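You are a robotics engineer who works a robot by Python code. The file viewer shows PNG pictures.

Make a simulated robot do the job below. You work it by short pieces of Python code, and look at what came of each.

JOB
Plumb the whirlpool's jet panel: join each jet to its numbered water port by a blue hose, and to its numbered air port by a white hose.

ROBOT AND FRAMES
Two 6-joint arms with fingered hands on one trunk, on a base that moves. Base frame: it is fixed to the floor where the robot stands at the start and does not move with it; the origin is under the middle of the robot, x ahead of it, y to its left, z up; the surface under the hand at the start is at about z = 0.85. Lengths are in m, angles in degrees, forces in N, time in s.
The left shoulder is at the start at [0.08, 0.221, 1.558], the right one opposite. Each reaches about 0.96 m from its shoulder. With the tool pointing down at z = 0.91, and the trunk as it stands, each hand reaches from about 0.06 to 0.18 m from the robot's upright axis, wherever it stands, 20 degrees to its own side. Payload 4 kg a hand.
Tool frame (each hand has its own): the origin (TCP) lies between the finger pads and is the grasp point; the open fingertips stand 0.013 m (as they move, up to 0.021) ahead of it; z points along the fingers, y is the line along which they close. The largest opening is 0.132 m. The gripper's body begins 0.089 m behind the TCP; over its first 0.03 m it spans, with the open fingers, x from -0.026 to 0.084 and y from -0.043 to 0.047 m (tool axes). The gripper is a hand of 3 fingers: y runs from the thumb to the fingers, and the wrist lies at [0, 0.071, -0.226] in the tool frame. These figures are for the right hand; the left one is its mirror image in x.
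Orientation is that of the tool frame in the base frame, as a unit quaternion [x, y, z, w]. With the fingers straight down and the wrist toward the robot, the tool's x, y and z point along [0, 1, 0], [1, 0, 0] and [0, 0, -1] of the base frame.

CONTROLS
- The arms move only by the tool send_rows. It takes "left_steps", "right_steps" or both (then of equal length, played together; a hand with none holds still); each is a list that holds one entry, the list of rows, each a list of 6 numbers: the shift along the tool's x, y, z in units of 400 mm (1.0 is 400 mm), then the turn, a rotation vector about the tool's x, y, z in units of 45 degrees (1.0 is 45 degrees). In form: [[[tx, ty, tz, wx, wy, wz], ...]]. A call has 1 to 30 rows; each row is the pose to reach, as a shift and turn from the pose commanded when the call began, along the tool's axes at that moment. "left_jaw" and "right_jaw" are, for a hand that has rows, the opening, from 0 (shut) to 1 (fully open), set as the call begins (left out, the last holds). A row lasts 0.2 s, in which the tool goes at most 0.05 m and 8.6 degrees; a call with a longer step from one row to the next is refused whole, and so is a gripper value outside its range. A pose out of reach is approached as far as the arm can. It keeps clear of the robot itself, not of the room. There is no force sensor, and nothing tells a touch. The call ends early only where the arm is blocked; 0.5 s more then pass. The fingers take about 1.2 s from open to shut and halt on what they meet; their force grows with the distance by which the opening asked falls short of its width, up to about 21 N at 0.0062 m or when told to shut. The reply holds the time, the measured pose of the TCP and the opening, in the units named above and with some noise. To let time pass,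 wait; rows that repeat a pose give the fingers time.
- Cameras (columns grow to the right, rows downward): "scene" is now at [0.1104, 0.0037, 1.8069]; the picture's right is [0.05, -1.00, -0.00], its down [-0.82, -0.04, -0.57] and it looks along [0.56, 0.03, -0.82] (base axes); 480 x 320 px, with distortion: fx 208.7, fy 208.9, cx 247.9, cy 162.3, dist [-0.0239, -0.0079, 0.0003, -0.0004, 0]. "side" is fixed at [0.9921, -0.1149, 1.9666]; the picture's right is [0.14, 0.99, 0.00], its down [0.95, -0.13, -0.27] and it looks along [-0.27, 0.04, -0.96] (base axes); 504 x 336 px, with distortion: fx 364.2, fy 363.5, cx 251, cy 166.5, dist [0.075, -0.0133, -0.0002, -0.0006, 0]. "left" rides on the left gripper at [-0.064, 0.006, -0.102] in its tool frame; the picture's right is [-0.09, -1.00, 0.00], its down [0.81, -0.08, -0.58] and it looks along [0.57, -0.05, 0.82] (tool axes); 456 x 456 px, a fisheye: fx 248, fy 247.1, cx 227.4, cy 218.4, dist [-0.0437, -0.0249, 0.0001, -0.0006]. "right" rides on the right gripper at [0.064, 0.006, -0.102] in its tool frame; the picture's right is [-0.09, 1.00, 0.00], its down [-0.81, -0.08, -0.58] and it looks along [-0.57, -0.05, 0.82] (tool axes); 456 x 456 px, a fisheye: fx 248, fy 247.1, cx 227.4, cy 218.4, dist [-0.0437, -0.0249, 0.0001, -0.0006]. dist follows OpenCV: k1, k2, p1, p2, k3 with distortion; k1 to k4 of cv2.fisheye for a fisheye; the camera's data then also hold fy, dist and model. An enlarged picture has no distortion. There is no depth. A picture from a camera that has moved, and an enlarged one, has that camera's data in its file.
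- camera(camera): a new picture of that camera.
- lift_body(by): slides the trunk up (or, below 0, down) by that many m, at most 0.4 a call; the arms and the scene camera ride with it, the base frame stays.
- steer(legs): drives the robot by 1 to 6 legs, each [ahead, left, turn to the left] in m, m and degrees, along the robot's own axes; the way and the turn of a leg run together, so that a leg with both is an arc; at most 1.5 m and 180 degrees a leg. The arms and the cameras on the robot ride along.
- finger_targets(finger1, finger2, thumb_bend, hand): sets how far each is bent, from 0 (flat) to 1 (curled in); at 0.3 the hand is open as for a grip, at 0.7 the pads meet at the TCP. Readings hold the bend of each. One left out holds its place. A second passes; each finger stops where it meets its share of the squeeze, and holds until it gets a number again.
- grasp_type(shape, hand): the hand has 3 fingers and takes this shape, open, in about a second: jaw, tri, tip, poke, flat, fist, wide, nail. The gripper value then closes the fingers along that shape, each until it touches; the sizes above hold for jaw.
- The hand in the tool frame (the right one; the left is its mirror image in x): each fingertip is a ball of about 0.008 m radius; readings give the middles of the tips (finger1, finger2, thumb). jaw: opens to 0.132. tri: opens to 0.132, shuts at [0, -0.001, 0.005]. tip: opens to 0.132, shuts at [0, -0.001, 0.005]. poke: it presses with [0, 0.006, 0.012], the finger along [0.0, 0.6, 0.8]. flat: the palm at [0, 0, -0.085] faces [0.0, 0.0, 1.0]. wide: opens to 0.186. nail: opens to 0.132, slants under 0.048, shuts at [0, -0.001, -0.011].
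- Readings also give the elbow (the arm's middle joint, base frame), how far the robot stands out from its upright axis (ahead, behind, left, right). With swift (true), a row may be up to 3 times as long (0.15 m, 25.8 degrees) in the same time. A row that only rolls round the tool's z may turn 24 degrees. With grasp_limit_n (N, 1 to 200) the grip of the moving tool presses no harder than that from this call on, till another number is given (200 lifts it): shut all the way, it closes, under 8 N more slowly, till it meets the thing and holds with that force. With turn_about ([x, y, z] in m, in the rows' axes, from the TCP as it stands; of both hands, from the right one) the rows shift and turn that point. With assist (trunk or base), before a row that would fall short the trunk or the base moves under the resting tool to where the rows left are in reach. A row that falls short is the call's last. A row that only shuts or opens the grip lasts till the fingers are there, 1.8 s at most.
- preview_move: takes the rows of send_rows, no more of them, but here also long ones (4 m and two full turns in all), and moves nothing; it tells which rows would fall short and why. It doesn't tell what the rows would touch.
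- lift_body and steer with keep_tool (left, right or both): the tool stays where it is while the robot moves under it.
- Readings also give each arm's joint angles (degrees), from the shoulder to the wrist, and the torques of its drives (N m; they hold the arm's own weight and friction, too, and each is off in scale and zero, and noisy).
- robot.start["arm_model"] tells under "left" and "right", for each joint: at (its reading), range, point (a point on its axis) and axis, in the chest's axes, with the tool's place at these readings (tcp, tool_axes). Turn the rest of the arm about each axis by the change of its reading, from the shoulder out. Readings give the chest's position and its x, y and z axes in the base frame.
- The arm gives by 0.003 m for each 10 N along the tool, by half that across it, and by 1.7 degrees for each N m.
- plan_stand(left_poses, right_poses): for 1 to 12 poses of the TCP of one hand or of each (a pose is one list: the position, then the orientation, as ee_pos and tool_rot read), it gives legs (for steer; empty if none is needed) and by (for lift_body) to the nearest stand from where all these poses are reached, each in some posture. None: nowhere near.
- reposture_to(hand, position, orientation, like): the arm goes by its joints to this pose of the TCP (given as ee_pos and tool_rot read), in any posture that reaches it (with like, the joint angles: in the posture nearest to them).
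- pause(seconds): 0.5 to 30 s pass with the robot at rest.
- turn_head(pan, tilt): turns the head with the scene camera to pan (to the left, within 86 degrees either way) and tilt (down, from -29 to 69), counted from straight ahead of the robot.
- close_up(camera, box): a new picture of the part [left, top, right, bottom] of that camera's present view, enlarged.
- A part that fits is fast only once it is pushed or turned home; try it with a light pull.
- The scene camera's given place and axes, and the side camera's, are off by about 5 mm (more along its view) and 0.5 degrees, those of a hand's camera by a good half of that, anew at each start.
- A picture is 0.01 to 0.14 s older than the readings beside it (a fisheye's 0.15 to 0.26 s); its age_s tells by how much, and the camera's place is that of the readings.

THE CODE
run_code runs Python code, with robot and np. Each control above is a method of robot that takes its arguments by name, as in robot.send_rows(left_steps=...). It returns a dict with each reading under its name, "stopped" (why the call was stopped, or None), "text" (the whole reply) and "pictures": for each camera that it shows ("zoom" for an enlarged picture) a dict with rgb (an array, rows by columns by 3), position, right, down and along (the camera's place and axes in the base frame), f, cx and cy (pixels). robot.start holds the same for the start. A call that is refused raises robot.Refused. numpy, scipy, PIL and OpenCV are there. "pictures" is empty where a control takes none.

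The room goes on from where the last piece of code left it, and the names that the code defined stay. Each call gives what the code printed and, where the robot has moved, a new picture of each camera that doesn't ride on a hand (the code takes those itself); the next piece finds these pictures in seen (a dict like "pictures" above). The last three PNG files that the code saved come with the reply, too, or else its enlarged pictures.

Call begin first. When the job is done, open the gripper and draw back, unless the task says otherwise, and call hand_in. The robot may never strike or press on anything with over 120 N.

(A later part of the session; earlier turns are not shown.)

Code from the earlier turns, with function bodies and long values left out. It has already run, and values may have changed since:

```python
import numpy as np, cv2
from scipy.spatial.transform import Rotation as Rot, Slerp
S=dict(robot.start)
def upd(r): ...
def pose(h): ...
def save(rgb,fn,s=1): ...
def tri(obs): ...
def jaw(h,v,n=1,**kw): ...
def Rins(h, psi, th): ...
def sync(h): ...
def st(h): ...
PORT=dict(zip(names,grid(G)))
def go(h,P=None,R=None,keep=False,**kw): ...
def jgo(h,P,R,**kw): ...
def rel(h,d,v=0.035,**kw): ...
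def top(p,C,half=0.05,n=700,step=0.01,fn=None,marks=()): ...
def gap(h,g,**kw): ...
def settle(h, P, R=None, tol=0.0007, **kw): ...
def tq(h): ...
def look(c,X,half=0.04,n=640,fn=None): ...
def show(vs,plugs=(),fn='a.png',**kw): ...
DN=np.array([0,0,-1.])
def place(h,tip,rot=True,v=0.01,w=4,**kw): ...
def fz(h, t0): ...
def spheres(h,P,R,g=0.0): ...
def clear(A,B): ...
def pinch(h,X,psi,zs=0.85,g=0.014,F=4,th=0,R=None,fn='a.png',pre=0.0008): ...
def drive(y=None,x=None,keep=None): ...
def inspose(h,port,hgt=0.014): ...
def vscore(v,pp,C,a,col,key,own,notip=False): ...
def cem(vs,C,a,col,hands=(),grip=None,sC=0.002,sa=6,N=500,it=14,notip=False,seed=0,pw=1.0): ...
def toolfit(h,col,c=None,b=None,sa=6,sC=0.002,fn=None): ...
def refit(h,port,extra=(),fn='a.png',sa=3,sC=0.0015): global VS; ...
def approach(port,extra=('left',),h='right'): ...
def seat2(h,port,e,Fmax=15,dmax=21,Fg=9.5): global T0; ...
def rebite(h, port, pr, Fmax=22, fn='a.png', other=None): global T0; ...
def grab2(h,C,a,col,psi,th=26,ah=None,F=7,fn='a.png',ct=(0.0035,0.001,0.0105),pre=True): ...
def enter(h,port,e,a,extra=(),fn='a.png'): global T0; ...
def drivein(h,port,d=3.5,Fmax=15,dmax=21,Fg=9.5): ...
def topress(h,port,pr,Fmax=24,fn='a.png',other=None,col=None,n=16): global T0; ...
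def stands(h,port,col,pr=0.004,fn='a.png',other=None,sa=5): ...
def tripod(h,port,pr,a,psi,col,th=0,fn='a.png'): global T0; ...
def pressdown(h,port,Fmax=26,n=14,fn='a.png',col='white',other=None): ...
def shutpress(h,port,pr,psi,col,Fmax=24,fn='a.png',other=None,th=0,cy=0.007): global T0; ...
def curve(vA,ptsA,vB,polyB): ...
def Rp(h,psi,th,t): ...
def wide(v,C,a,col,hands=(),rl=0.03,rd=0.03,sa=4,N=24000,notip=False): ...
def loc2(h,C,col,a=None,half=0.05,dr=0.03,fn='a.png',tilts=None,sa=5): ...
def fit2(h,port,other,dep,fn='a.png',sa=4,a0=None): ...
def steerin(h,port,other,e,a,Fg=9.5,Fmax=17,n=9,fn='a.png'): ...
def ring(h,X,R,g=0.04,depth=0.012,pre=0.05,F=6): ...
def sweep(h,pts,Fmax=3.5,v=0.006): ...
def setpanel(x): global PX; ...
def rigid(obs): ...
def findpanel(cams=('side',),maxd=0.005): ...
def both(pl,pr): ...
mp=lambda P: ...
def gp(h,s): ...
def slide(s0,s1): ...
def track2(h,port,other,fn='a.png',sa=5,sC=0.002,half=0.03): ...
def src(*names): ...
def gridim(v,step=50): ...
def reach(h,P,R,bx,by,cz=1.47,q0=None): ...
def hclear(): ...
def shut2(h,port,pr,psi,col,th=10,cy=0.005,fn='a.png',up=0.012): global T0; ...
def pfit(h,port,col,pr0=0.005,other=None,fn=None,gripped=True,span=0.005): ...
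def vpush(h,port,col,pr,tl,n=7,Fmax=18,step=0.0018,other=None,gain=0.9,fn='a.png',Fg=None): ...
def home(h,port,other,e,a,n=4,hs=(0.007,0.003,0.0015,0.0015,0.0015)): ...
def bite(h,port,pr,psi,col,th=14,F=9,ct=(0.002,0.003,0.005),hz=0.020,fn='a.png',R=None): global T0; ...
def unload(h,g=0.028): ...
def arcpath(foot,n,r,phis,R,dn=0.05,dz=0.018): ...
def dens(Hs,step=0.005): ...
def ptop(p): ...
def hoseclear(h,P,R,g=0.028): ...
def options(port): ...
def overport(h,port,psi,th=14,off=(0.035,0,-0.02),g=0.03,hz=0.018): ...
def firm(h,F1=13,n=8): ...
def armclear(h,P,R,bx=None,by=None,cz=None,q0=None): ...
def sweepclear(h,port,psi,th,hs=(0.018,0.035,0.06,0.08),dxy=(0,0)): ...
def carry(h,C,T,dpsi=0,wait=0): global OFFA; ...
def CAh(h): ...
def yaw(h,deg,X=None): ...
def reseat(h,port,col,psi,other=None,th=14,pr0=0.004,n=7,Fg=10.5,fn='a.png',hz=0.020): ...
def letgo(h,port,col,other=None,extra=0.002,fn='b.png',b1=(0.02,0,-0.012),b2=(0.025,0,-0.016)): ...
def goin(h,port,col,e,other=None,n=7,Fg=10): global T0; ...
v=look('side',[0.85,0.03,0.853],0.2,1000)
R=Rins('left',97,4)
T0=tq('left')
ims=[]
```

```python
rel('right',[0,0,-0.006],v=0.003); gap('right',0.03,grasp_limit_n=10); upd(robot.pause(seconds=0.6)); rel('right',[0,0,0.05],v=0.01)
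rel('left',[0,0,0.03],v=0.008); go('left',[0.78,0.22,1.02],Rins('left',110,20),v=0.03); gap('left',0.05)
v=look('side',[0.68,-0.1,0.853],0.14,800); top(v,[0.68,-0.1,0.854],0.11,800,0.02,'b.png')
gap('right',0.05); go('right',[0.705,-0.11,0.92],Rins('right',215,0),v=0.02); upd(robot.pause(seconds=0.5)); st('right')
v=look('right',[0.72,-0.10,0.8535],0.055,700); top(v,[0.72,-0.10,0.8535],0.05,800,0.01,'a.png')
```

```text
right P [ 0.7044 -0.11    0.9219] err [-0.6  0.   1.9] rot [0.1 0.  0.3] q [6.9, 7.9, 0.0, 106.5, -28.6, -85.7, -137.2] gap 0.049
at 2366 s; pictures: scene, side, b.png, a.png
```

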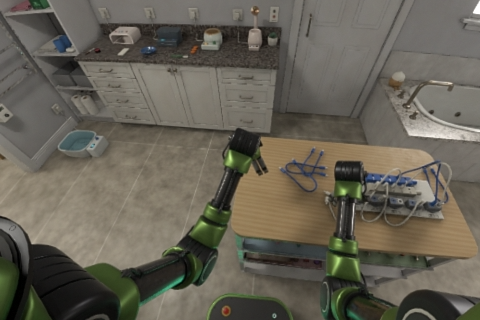

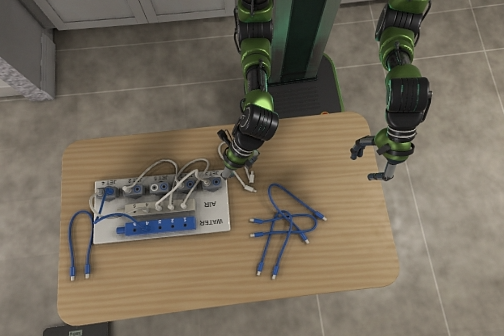

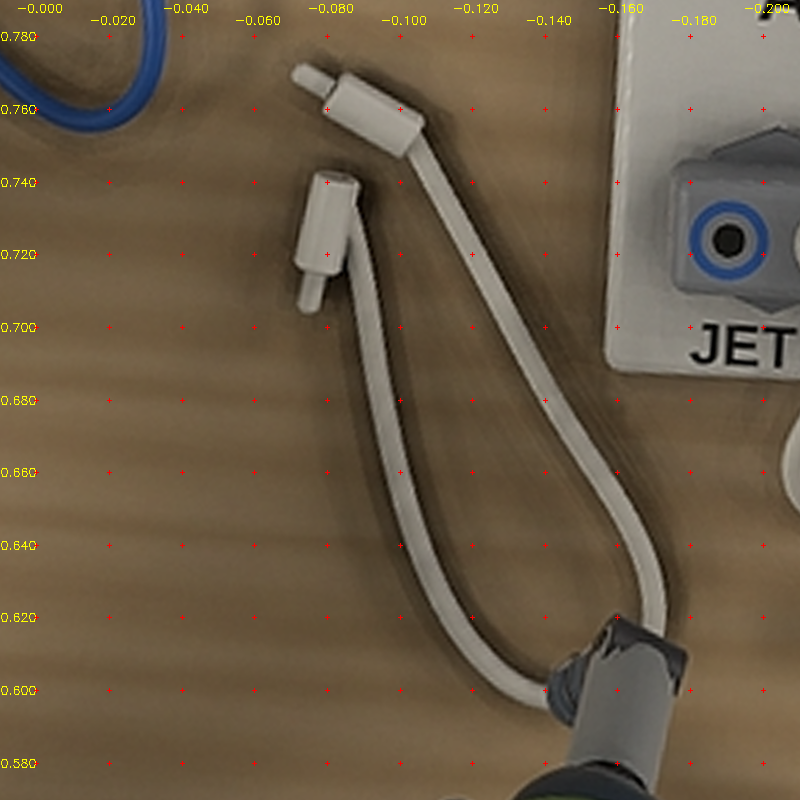

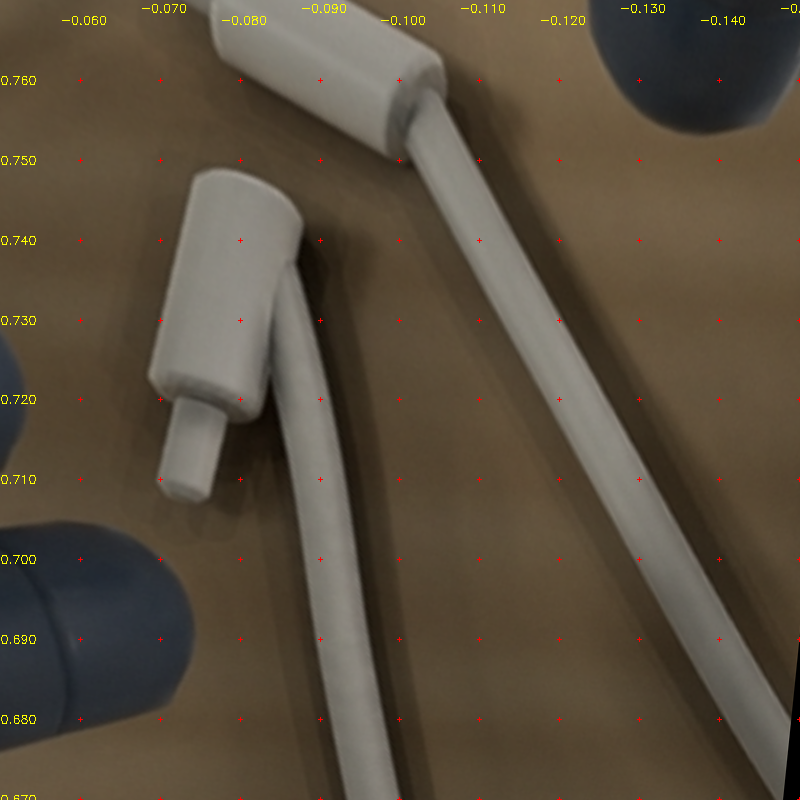

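```python
go('right',[0.684,-0.094,0.915],Rins('right',189,0),v=0.015); upd(robot.pause(seconds=0.5)); st('right')
v=look('right',[0.69,-0.094,0.8535],0.04,700); top(v,[0.69,-0.094,0.8535],0.04,800,0.01,'a.png')
```

```text
right P [ 0.6839 -0.0946  0.915 ] err [-0.1 -0.6  0. ] rot [-0.2 -0.1 -0.3] q [2.8, 8.4, 0.0, 104.5, -40.0, -100.1, -113.3] gap 0.049
at 2368 s; pictures: scene, side, a.png
```

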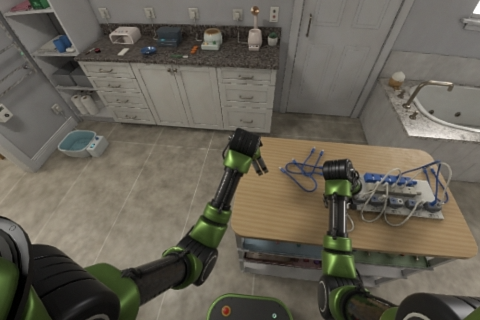

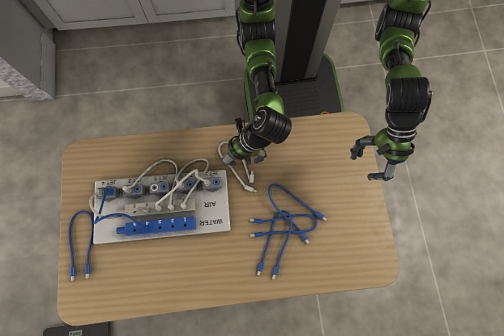

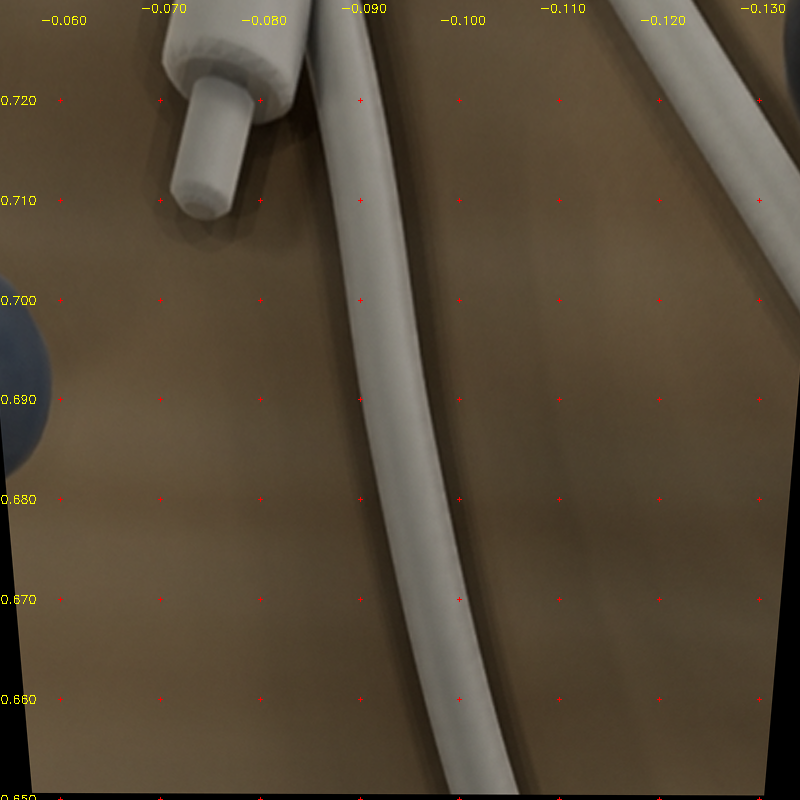

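```python
pinch('right',(0.684,-0.0947),190,g=0.015,pre=0.002,fn='b.png')
T_=np.array(S['right_fingertips']); g_=(T_[0,1]+T_[1,1])/2-T_[2,1]; print('gap',g_)
if g_>0.0165:
    for P_,psi,th in (([0.70,-0.06,0.94],192,10),([0.73,-0.03,1.03],200,25),([0.75,-0.02,1.13],215,38)):
        go('right',P_,Rins('right',psi,th),v=0.008,w=3); print(S['right_fingertips'])
    upd(robot.pause(seconds=1.5)); P=pose('right')[0]
    vs=[look(c,P-[0,0,0.12],0.18) for c in ('scene','side','left')]; save(np.hstack([gridim(v) for v in vs]),'a.png')
```

```text
[ 0.6853 -0.0946  0.8656] [[0.0118, 0.0073, 0.0069], [-0.0119, 0.0062, 0.0065], [-0.0001, -0.0102, 0.0051]]
[ 0.6844 -0.095   0.8662] [[0.0118, 0.0073, 0.0069], [-0.0119, 0.0062, 0.0065], [-0.0006, -0.0096, 0.0052]]
0.0 [[0.0118, 0.0073, 0.0069], [-0.0119, 0.0062, 0.0065], [0.0003, -0.0087, 0.0063]]
gap 0.015449999999999998
at 2381 s; pictures: scene, side, b.png
```

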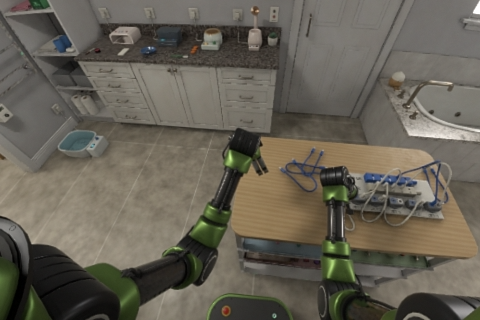

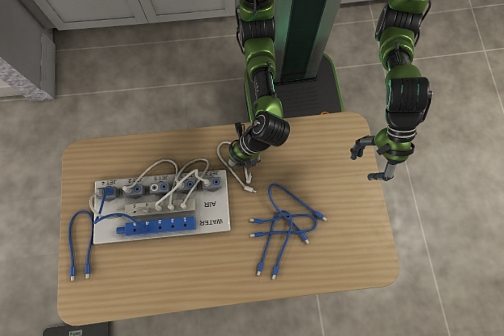

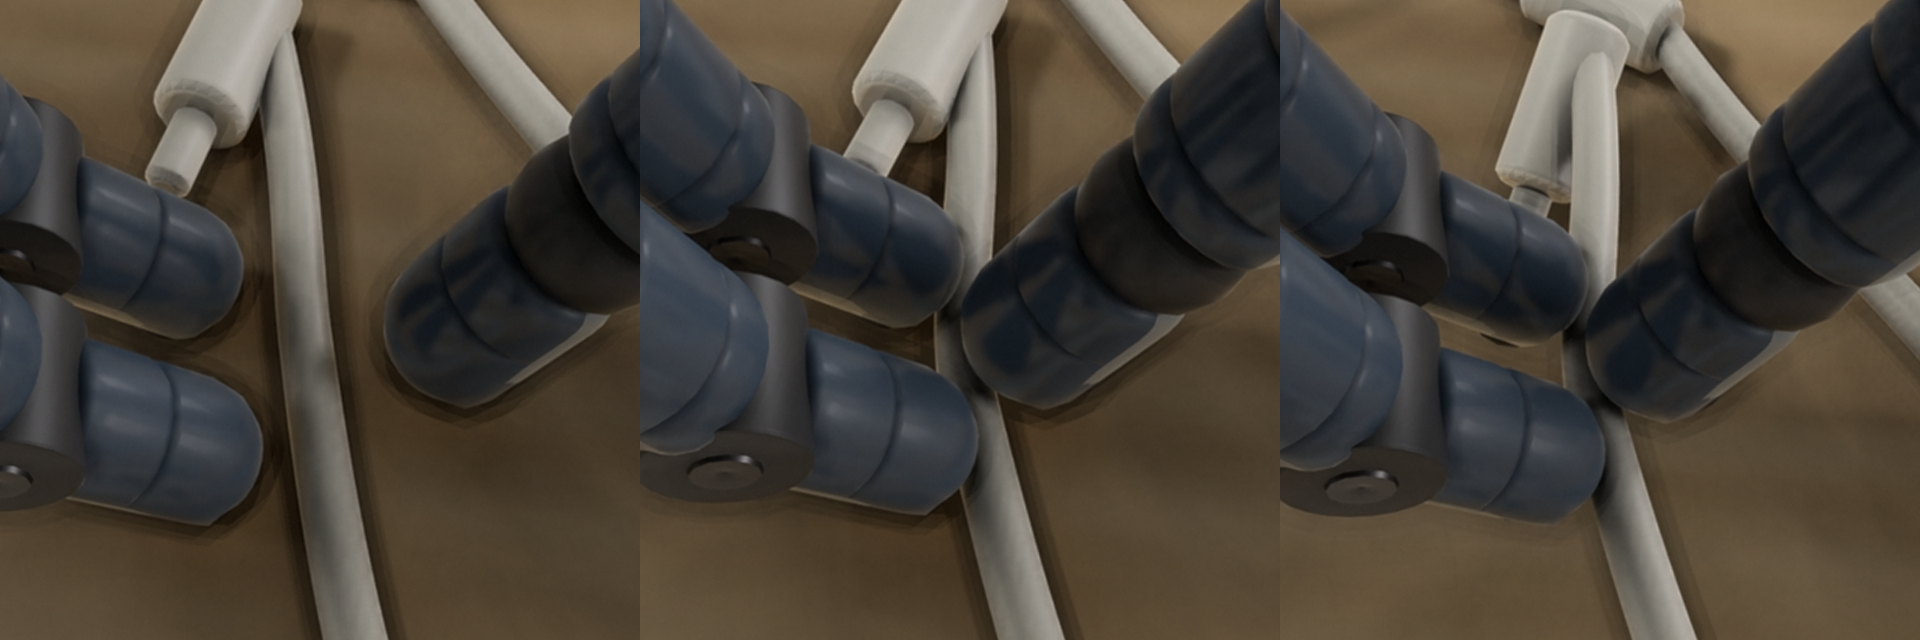

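```python
go('right',[0.69,-0.06,0.895],None,v=0.005); go('right',[0.70,-0.022,0.897],Rins('right',190,0),v=0.005); print(S['right_fingertips'])
go('right',[0.712,-0.02,0.88],None,v=0.004); print(S['right_fingertips'])
save(np.hstack([look('right',pose('right')[0]+[0.03,0,-0.01],0.06)['rgb'],look('left',pose('right')[0]+[0.03,0,-0.01],0.08)['rgb']]),'a.png')
```

```text
[[0.0118, 0.0073, 0.0069], [-0.0119, 0.0062, 0.0065], [0.0003, -0.0087, 0.0063]]
[[0.0118, 0.0073, 0.0069], [-0.0119, 0.0062, 0.0065], [0.0005, -0.0094, 0.0049]]
at 2387 s; pictures: scene, side, a.png
```

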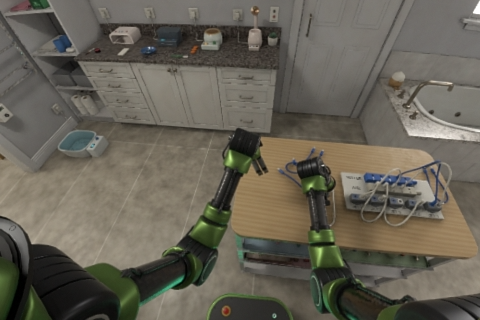

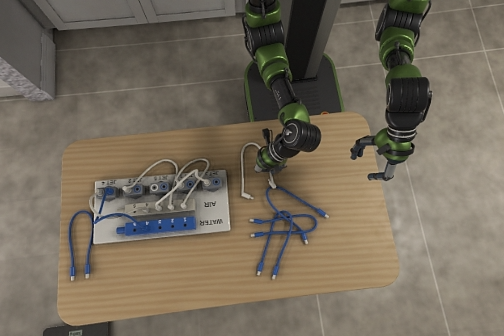

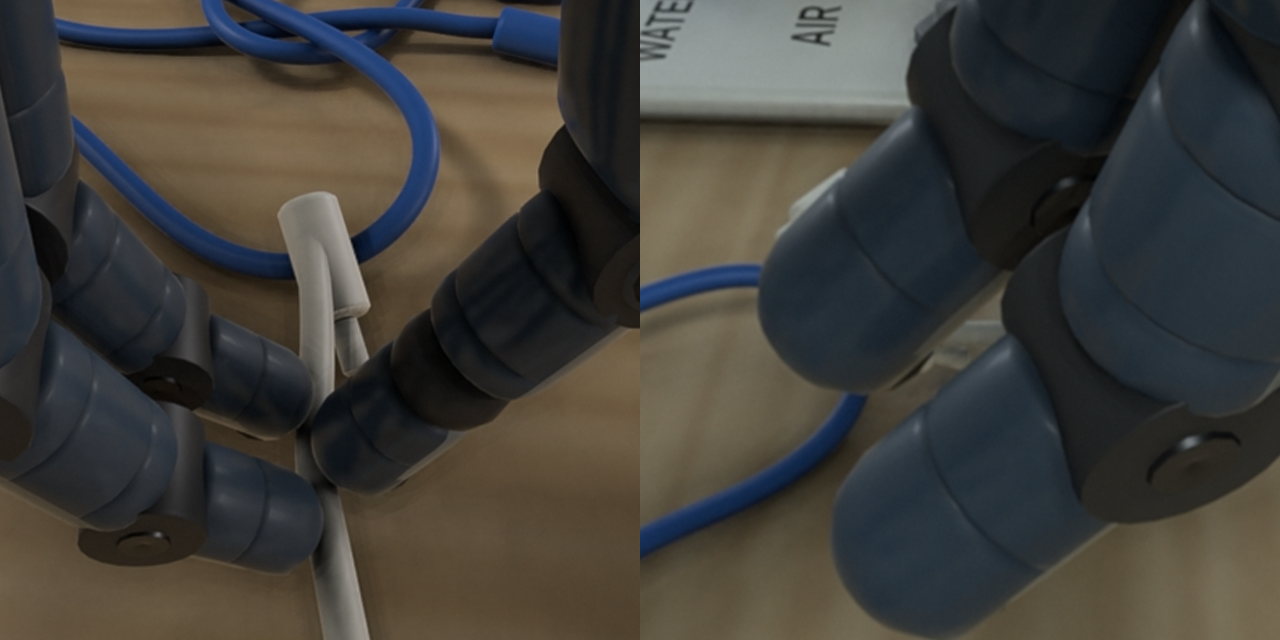

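```python
rel('right',[0,0,-0.004],v=0.003); gap('right',0.018,grasp_limit_n=10); upd(robot.pause(seconds=1)); st('right')
P=pose('right')[0]; v1=look('right',P+[0.02,0,-0.01],0.05)
go('left',[0.76,0.12,0.93],Rins('left',75,35),v=0.025); upd(robot.pause(seconds=0.5)); v2=look('left',P+[0.02,0,-0.01],0.05); save(np.hstack([gridim(v1),gridim(v2)]),'a.png')
```

```text
right P [ 0.7105 -0.0183  0.8759] err [-1.5  1.7 -0.1] rot [ 0.4 -0.1 -0. ] q [-6.7, 11.3, 0.0, 94.2, -40.3, -99.6, -102.3] gap 0.0179
at 2392 s; pictures: scene, side, a.png
```

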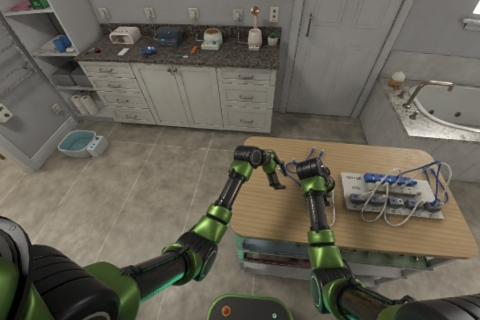

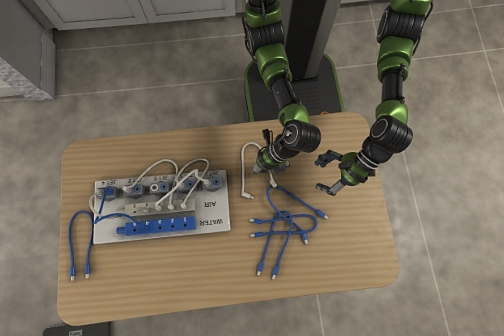

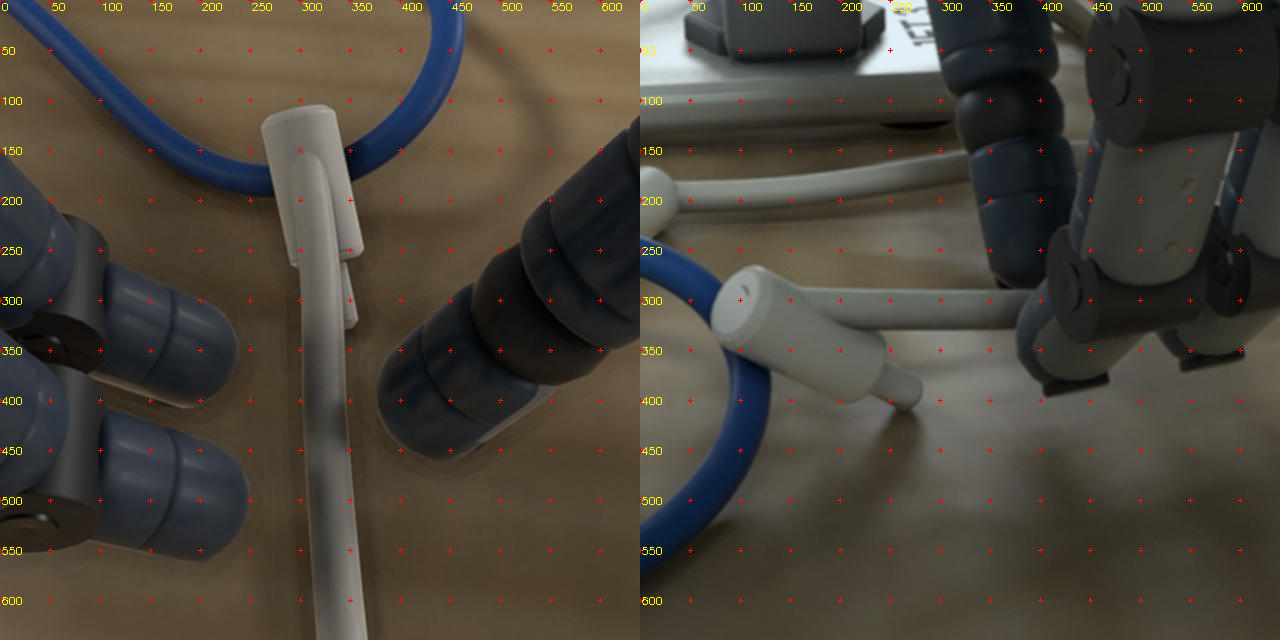

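```python
Hh=curve(v2,[(250,308),(320,310),(385,308)],v1,[(312,160),(320,250),(322,350),(327,450),(335,560),(342,635)])
zh=Hh[-1][2]+(Hh[-1][2]-Hh[0][2])/(Hh[0][0]-Hh[-1][0])*(Hh[-1][0]-0.712); print(zh)
yh=Hh[-1][1]-(Hh[-1][0]-0.712)*0.17
settle('right',np.array([0.712,yh,max(0.8645,zh+0.0035)]),Rins('right',190,0),v=0.003); st('right')
jaw('right',0,n=6,grasp_limit_n=4); print(S['right_fingertips']); rel('right',[0,0,0.02],v=0.005); print(S['right_fingertips'])
P=pose('right')[0]; show([look('right',P+[0.01,0,-0.005],0.04),look('left',P+[0.02,0,-0.01],0.05)],fn='a.png')
```

```text
(250, 308) [ 0.7416 -0.0177  0.8692] 0.0
(320, 310) [ 0.7304 -0.0186  0.8674] 0.1
(385, 308) [ 0.7195 -0.0196  0.8662] 0.1
cum [0.    0.011 0.022]
0.8652296921685148
right P [ 0.7133 -0.0213  0.8689] err [ 1.3    -0.4291  0.1703] rot [-0.1 -0.  -0. ] q [-6.5, 11.4, 0.0, 93.0, -40.6, -98.6, -101.9] gap 0.0179
[[0.0126, 0.0083, 0.0065], [-0.012, 0.0094, 0.0058], [0.001, -0.0107, 0.005]]
[[0.0126, 0.0083, 0.0065], [-0.012, 0.0094, 0.0058], [0.001, -0.0107, 0.005]]
at 2399 s; pictures: scene, side, a.png
```

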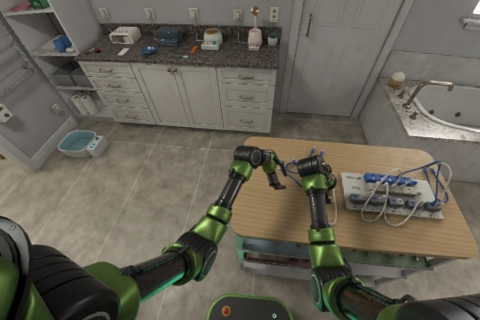

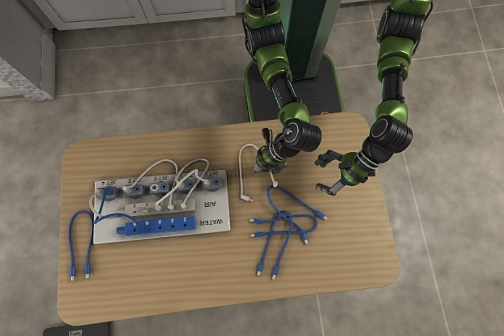

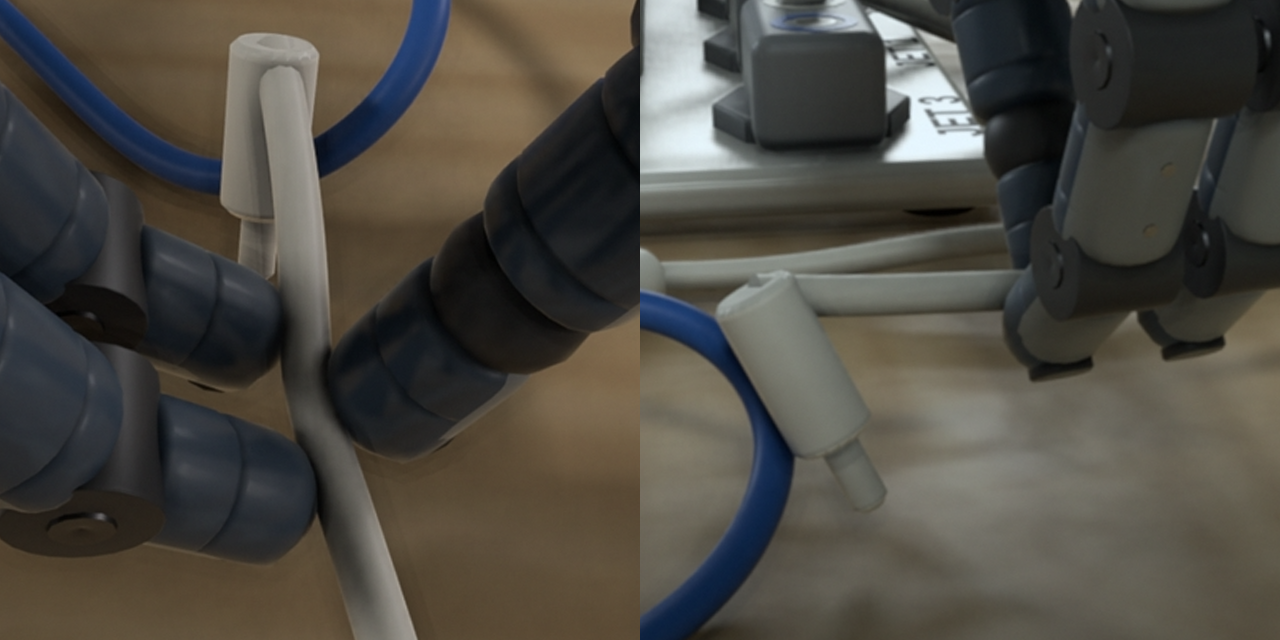

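```python
go('left',[0.72,0.22,1.0],Rins('left',100,35),v=0.025)
for P_,psi,th in (([0.715,-0.02,0.95],195,12),([0.73,-0.01,1.04],210,25),([0.75,0.0,1.14],235,35)):
    go('right',P_,Rins('right',psi,th),v=0.01,w=3); print(S['right_fingertips'])
r=upd(robot.lift_body(by=0.06)); sync('left'); sync('right')
upd(robot.pause(seconds=1.5)); P=pose('right')[0]; st('right')
vs=[look(c,P-[0,0,0.12],0.18) for c in ('scene','side','left')]; save(np.hstack([gridim(v) for v in vs]),'a.png')
```

```text
[[0.0126, 0.0083, 0.0065], [-0.012, 0.0094, 0.0058], [0.001, -0.0107, 0.005]]
[[0.0126, 0.0083, 0.0065], [-0.012, 0.0094, 0.0058], [0.001, -0.0107, 0.005]]
[[0.0126, 0.0083, 0.0065], [-0.012, 0.0094, 0.0058], [0.001, -0.0107, 0.005]]
right P [ 0.7504 -0.0008  1.1965] err [-0.1 -0.1 -1.2] rot [0. 0. 0.] q [9.8, 17.3, 0.0, 128.4, 7.3, -94.7, -137.7] gap 0.0001
at 2412 s; pictures: scene, side, a.png
```

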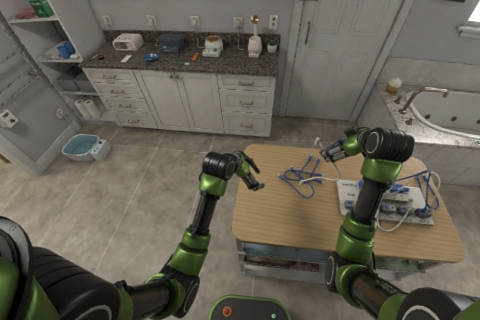

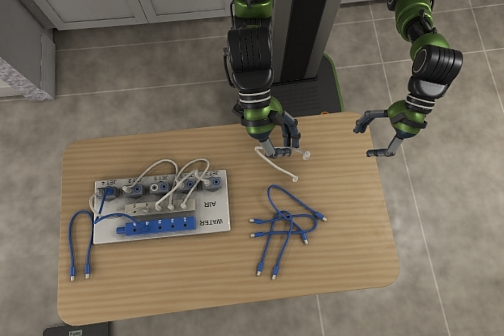

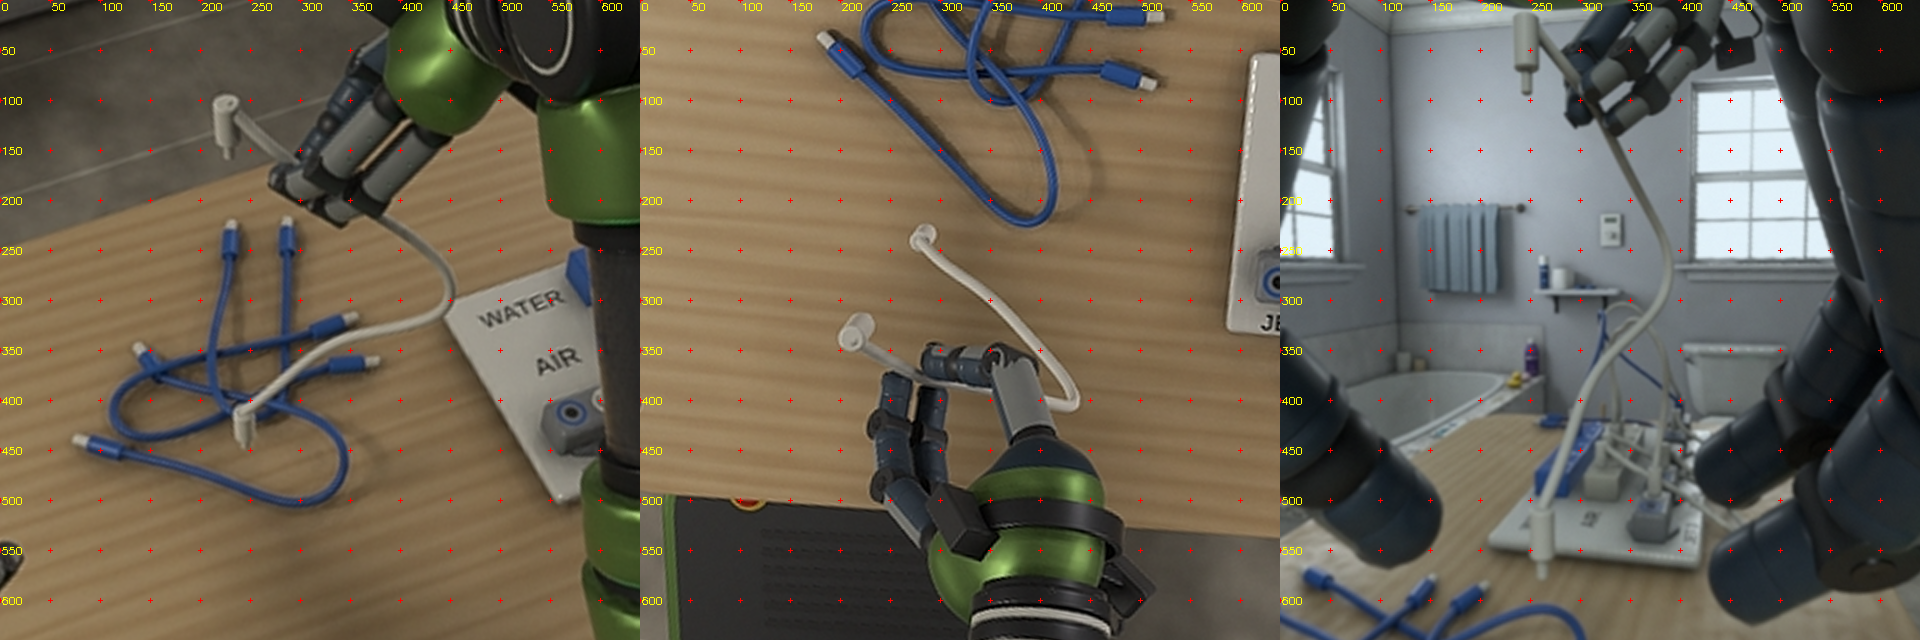

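```python
CA,r1=tri([(vs[0],(245,428)),(vs[2],(262,535)),(vs[1],(284,235))]); P,R=pose('right'); OFFA=CA-P; print(CA,r1,OFFA)
CB,r2=tri([(vs[0],(226,122)),(vs[2],(246,38))]); print('B tool',R.T@(CB-P))
Hh=curve(vs[0],[(280,382),(340,340),(410,322),(450,295),(420,240)],vs[2],[(266,510),(285,450),(310,370),(350,330),(385,280),(383,230),(350,170),(325,125)])-CA; print(Hh.round(3))
for by in (-0.36,-0.44):
  for psiR in (255,268,280):
    Rz=Rot.from_euler('z',psiR-235,degrees=True).as_matrix(); Pr=PORT['A5']+[0,0,0.028]-Rz@OFFA; Rr=Rz@R
    for psiL in (125,138):
        RL=Rins('left',psiL,14); PL=PORT['A5']+[0,0,0.03]
        print(by,psiR,psiL,armclear('right',Pr,Rr,0.15,by,1.47,[10,20,0,110,10,-90,-160])[:3],armclear('left',PL,RL,0.15,by,1.47,[-40,20,0,80,-30,-80,-100])[:3],round(clear(spheres('right',Pr,Rr,0),spheres('left',PL,RL,0.01)),3))
```

```text
[0.774  0.0378 0.9655] [0.0021 0.0012 0.0015] [ 0.0236  0.0386 -0.231 ]
B tool [-0.0509 -0.0038  0.0102]
(280, 382) [0.7651 0.0184 1.0106] 0.1
(340, 340) [0.7138 0.0045 1.1028] 0.0
(410, 322) [ 0.7808 -0.0784  0.9988] 0.1
(450, 295) [ 0.7803 -0.1057  1.0116] 0.0
(420, 240) [ 0.7267 -0.048   1.1447] 0.4
cum [0.    0.106 0.255 0.286 0.44 ]
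[[-0.009 -0.019  0.045]
 [-0.06  -0.033  0.137]
 [ 0.007 -0.116  0.033]
 [ 0.006 -0.144  0.046]
 [-0.047 -0.086  0.179]]
-0.36 255 125 (array([   0.,   21.,    0.,  111.,   15.,  -83., -147.]), np.float64(0.0), 25) (array([ -31.,   28.,    0.,   66.,  -34.,  -68., -103.]), np.float64(0.0), 47) 0.006
-0.36 255 138 (array([   0.,   21.,    0.,  111.,   15.,  -83., -147.]), np.float64(0.0), 25) (array([-33.,  30.,   0.,  63., -39., -76., -90.]), np.float64(0.0), 39) -0.004
-0.36 268 125 (array([   3.,   26.,    0.,  103.,   27.,  -85., -159.]), np.float64(0.0), 13) (array([ -31.,   28.,    0.,   66.,  -34.,  -68., -103.]), np.float64(0.0), 47) 0.017
-0.36 268 138 (array([   3.,   26.,    0.,  103.,   27.,  -85., -159.]), np.float64(0.0), 13) (array([-33.,  30.,   0.,  63., -39., -76., -90.]), np.float64(0.0), 39) 0.006
-0.36 280 125 (array([   4.,   31.,    0.,   95.,   36.,  -87., -170.]), np.float64(0.0001), 2) (array([ -31.,   28.,    0.,   66.,  -34.,  -68., -103.]), np.float64(0.0), 47) 0.027
-0.36 280 138 (array([   4.,   31.,    0.,   95.,   36.,  -87., -170.]), np.float64(0.0001), 2) (array([-33.,  30.,   0.,  63., -39., -76., -90.]), np.float64(0.0), 39) 0.016
-0.44 255 125 (array([ -10.,   22.,    0.,  110.,    8.,  -81., -140.]), np.float64(0.0), 32) (array([ -24.,   21.,    0.,   77.,  -29.,  -67., -112.]), np.float64(0.0), 48) 0.006
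-0.44 255 138 (array([ -10.,   22.,    0.,  110.,    8.,  -81., -140.]), np.float64(0.0), 32) (array([-26.,  23.,   0.,  74., -36., -75., -98.]), np.float64(0.0), 40) -0.004
-0.44 268 125 (array([  -7.,   26.,    0.,  103.,   20.,  -81., -152.]), np.float64(0.0), 20) (array([ -24.,   21.,    0.,   77.,  -29.,  -67., -112.]), np.float64(0.0), 48) 0.017
-0.44 268 138 (array([  -7.,   26.,    0.,  103.,   20.,  -81., -152.]), np.float64(0.0), 20) (array([-26.,  23.,   0.,  74., -36., -75., -98.]), np.float64(0.0), 40) 0.006
-0.44 280 125 (array([  -5.,   31.,    0.,   95.,   30.,  -83., -164.]), np.float64(0.0), 8) (array([ -24.,   21.,    0.,   77.,  -29.,  -67., -112.]), np.float64(0.0), 48) 0.027
-0.44 280 138 (array([  -5.,   31.,    0.,   95.,   30.,  -83., -164.]), np.float64(0.0), 8) (array([-26.,  23.,   0.,  74., -36., -75., -98.]), np.float64(0.0), 40) 0.016
at 2412 s; pictures: none, as the robot has not moved
```

```python
go('left',[0.60,0.38,1.07],Rins('left',125,35),v=0.03)
carry('right',CAh('right'),[0.70,0.10,0.985],10); st('right')
drive(-0.42,0.15); st('right'); st('left'); print(S['right_fingertips'],CAh('right'))
carry('right',CAh('right'),[0.70,-0.44,0.975],25); st('right'); carry('right',CAh('right'),[0.748,-0.425,0.965],8,1); st('right'); print(S['right_fingertips'])
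T=CAh('right'); R=Rins('left',130,28); Pl=T-R@(np.array([0,0,0.009])+0.08*np.array([0.62,-0.04,0.78])); print(Pl,hoseclear('left',Pl,R,0.05))
gap('left',0.05); go('left',Pl+[-0.05,0.04,0.02],R,v=0.025); go('left',Pl,R,v=0.015); upd(robot.pause(seconds=1))
C,a=loc2('left',T,'white',sa=2)
```

```text
right P [0.6839 0.0592 1.2183] err [0.4138 1.3129 2.3146] rot [0.  0.2 0. ] q [4.8, 14.0, 0.0, 139.3, 11.3, -102.7, -138.9] gap 0.0001
drive None [0.1521, -0.4179, 0.1]
right P [ 0.6643 -0.579   1.2171] err [0. 0. 0.] rot [0. 0. 0.] q [4.9, 14.0, 0.0, 139.2, 11.4, -102.7, -139.0] gap 0.0001
left P [ 0.5842 -0.2579  1.0698] err [0. 0. 0.] rot [0. 0. 0.] q [1.4, -19.6, 0.0, 142.1, 1.0, -71.1, -133.4] gap 0.0486
[[0.0126, 0.0083, 0.0065], [-0.012, 0.0094, 0.0058], [0.001, -0.0107, 0.005]] [ 0.6808 -0.5369  0.9861]
right P [ 0.7036 -0.4838  1.207 ] err [0.7689 1.3463 1.0146] rot [ 0.1  0.3 -0.1] q [-3.5, 21.7, 0.0, 123.3, 23.8, -97.6, -149.6] gap 0.0001
right P [ 0.757  -0.4698  1.1948] err [-0.0867 -0.487  -1.1854] rot [-0.1 -0.5  0. ] q [-3.7, 28.2, 0.0, 108.8, 29.1, -92.2, -157.8] gap 0.0001
[[0.0126, 0.0083, 0.0065], [-0.012, 0.0094, 0.0058], [0.001, -0.0107, 0.005]]
[ 0.6958 -0.3683  1.0036] {'B4': 109, 'W3': 32, 'W4': 95, 'plug': 86}
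found 23.6 20.3 [ 0.7516 -0.4279  0.9651] [ 0.007 -0.007 -1.   ] [(105, 0.04)]
at 2433 s; pictures: scene, side, a.png
```

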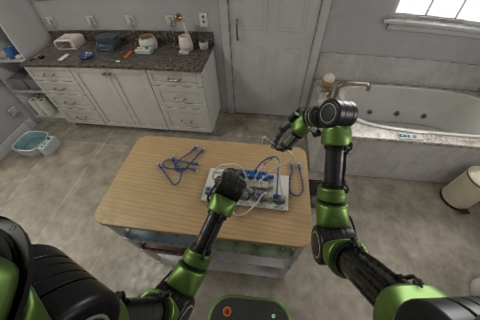

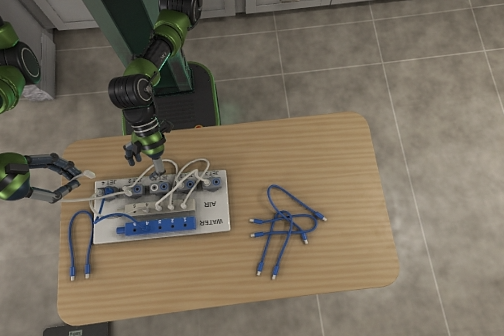

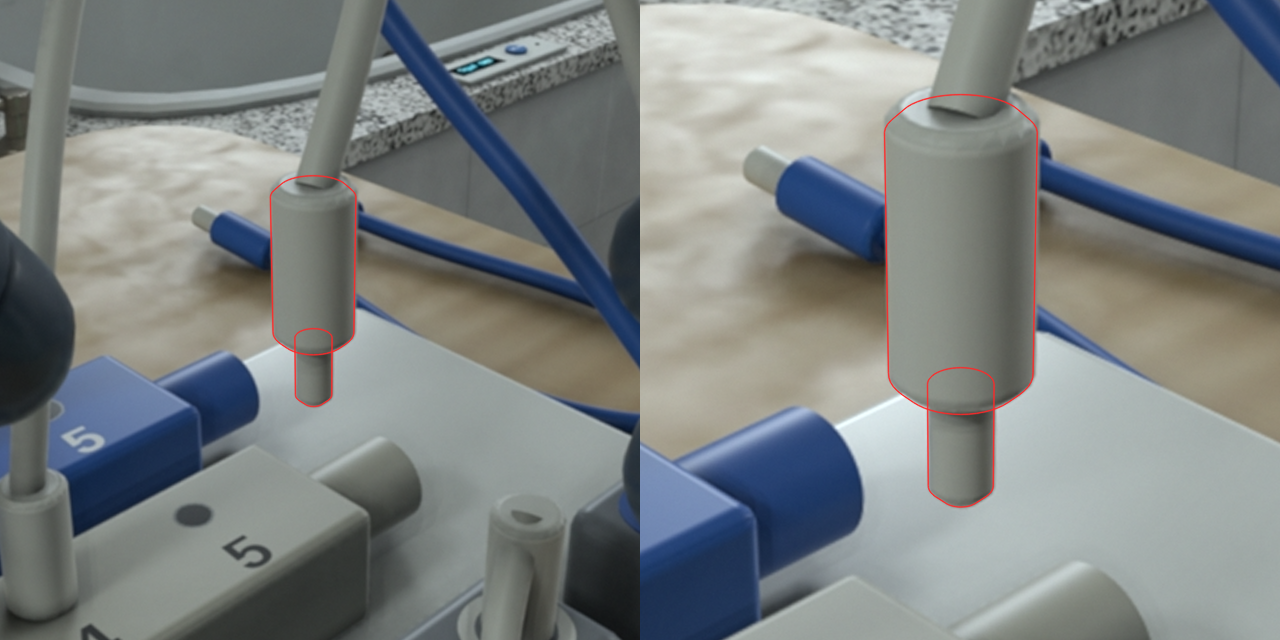

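```python
grab2('left',C,DN,'white',126,th=25,F=6.5,ct=(0.005,0.001,0.0100)); print(S['right_fingertips'],hclear())
P2,R2=inspose('left','A5',0.0); print(hoseclear('left',P2,R2,0.005))
```

```text
clear 0.057
found 23.8 27.3 [ 0.749  -0.4245  0.9681] [-0.001  0.001 -1.   ] [(106, 0.01)]
grip err [-0.4  2.2  4.2] [-0.42 -0.    0.91] 21.7 [(98, 0.01)]
grip err [-0.6  0.7  0.9] [-0.43 -0.01  0.9 ] 19.5 [(99, 0.02)]
[[-11.9, 10.4, 6.0], [11.9, 8.5, 5.2], [0.0, -9.1, 4.3]]
  hold [-3.3  1.9 12.2] [-0.23 -0.1   0.97] 10.4 [(51, 0.02)] [12.7 14.3 11.9]
[[0.0126, 0.0083, 0.0065], [-0.012, 0.0094, 0.0058], [0.001, -0.0107, 0.005]] 0.0592
{'B4': -2, 'W3': 37, 'W4': 6, 'plug': 17}
at 2441 s; pictures: scene, side, a.png
```

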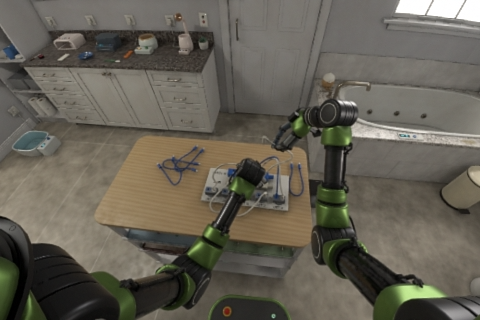

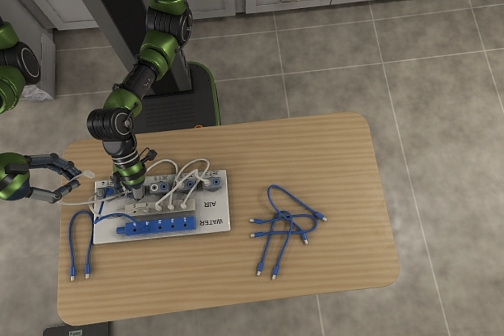

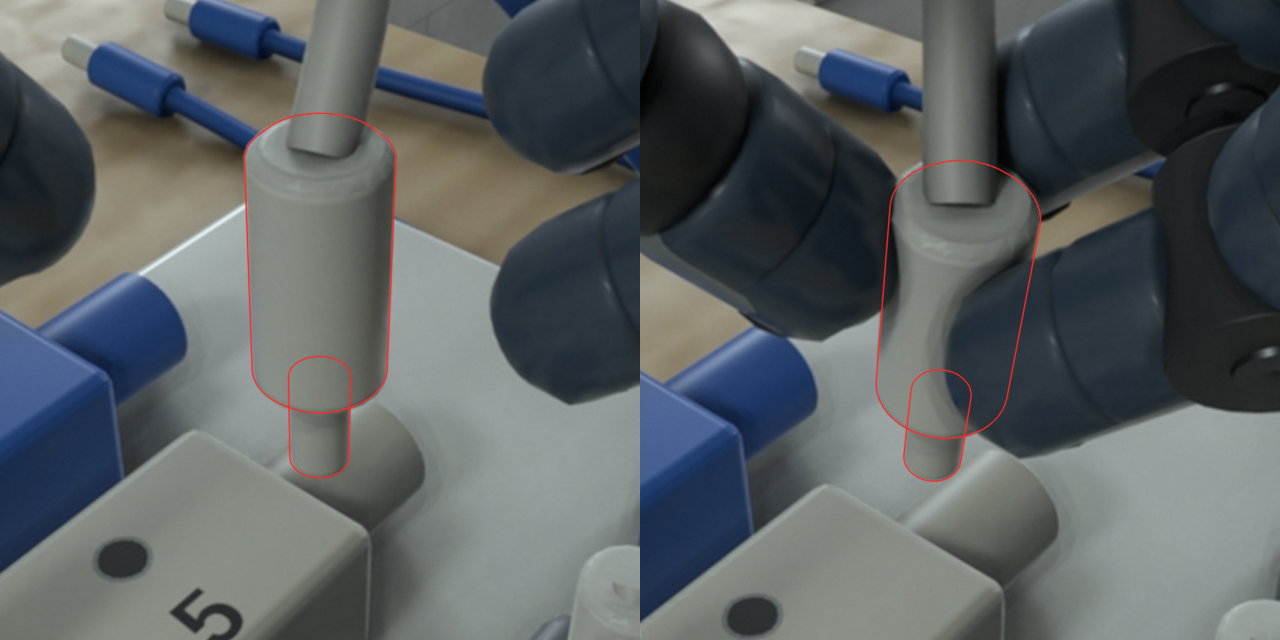

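```python
go('right',[0.785,-0.485,1.17],None,v=0.01)
P2,R2=inspose('left','A5',0.0); cl=clear(spheres('left',P2,R2,0.005),spheres('right',*pose('right'),0)); print(cl); assert cl>0.006
place('left',PORT['A5']+[-0.012,0.003,0.03],v=0.006); place('left',PORT['A5']+[0,0,0.012],v=0.006); upd(robot.pause(seconds=0.5)); e,a=refit('left','A5',(),sa=5,sC=0.002)
if np.hypot(*e[:2])<6: e,a=home('left','A5',None,e,a,hs=(0.005,0.003,0.002,0.002))
print(S['right_fingertips'],hclear())
```

```text
0.0174683699135572
  hold [-1.4  3.6 12.8] [-0.24 -0.11  0.96] 3.4 [(41, 0.07)] [14.4 11.7 13.6]
tip-port [ 0.6 -0.6 13.7] a [ 0.011  0.012 -1.   ] [([-0.1, -0.1], 0.78)] 6
  hold [-2.3  3.  12.3] [-0.23 -0.11  0.97] 6.2 [(49, 0.06)] [13.9 12.9 12.9]
tip-port [-0.4 -1.9  5.8] a [ 0.01   0.001 -1.   ] [([-0.1, -0.1], 0.69)] 6
  hold [-3.1  3.9 12.2] [-0.22 -0.1   0.97] 9.6 [(52, 0.08)] [12.8 13.5 13.8]
tip-port [ 0.6 -1.7  3.1] a [ 0.014 -0.011 -1.   ] [([-0.2, -0.2], 0.57)] 5
  hold [-2.   3.2 11.2] [-0.2  -0.1   0.97] 11.6 [(50, 0.03)] [13.9 13.1 12.9]
tip-port [0.3 0.1 3.2] a [ 0.025 -0.025 -0.999] [([-0.1, -0.1], 0.52)] 5
[[0.0126, 0.0083, 0.0065], [-0.012, 0.0094, 0.0058], [0.001, -0.0107, 0.005]] 0.0188
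at 2451 s; pictures: scene, side, a.png
```

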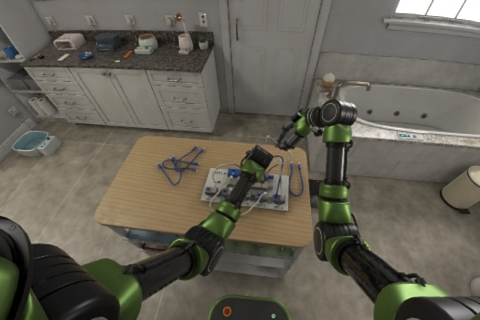

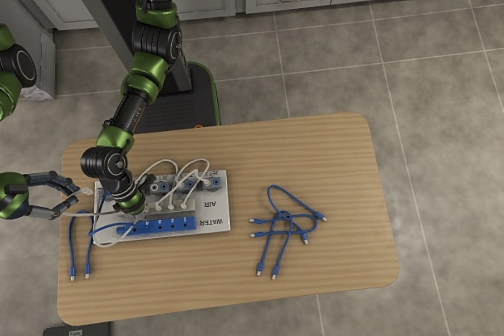

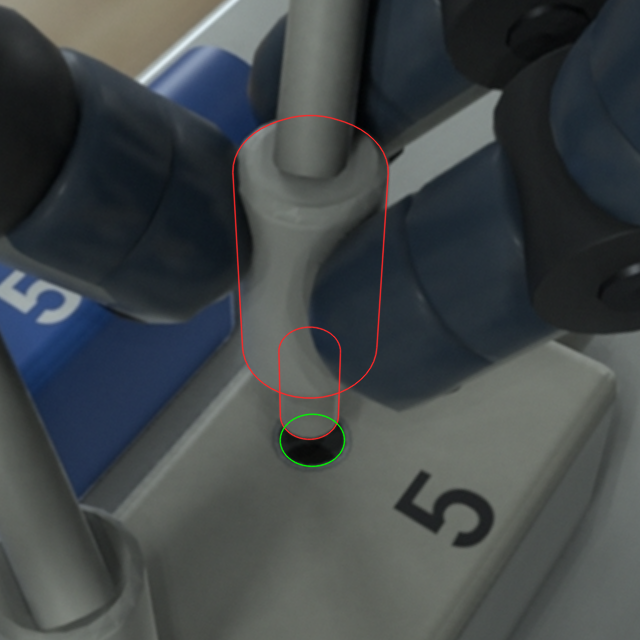

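```python
pr,tl=goin('left','A5','white',e,None,n=7,Fg=10); print(S['right_fingertips'],hclear())
```

```text
F [-1.1  1.2  3.6]
entered 8.0 [-2.8  0.5] 4
pr 5.3 lean [-2.   0.5] sc 5 F [-2.5  2.   6.2] err [-0.5  1.4  3.8] [[-12.0, 12.0, 6.0], [12.0, 6.0, 4.0], [-0.0, -9.0, 3.0]]
pr 5.9 lean [-2.5  3.5] sc 5 F [-3.4  2.3  8.5] err [-0.2  0.8  5.4] [[-12.0, 12.0, 6.0], [12.0, 6.0, 4.0], [0.0, -7.0, 3.0]]
pr 3.0 lean [ 1. -0.] sc 6 F [-5.6  3.8 10.8] err [0.3 1.6 5.6] [[-12.0, 12.0, 6.0], [12.0, 6.0, 4.0], [0.0, -7.0, 3.0]]
pr 0.4 lean [ 0.5 -0.3] sc 5 F [-4.7  3.1 10.2] err [0.6 1.9 5.2] [[-12.0, 11.0, 5.0], [12.0, 6.0, 4.0], [0.0, -7.0, 3.0]]
[[0.0126, 0.0083, 0.0065], [-0.012, 0.0094, 0.0058], [0.001, -0.0107, 0.005]] 0.0247
at 2456 s; pictures: scene, side, b.png, a.png
```

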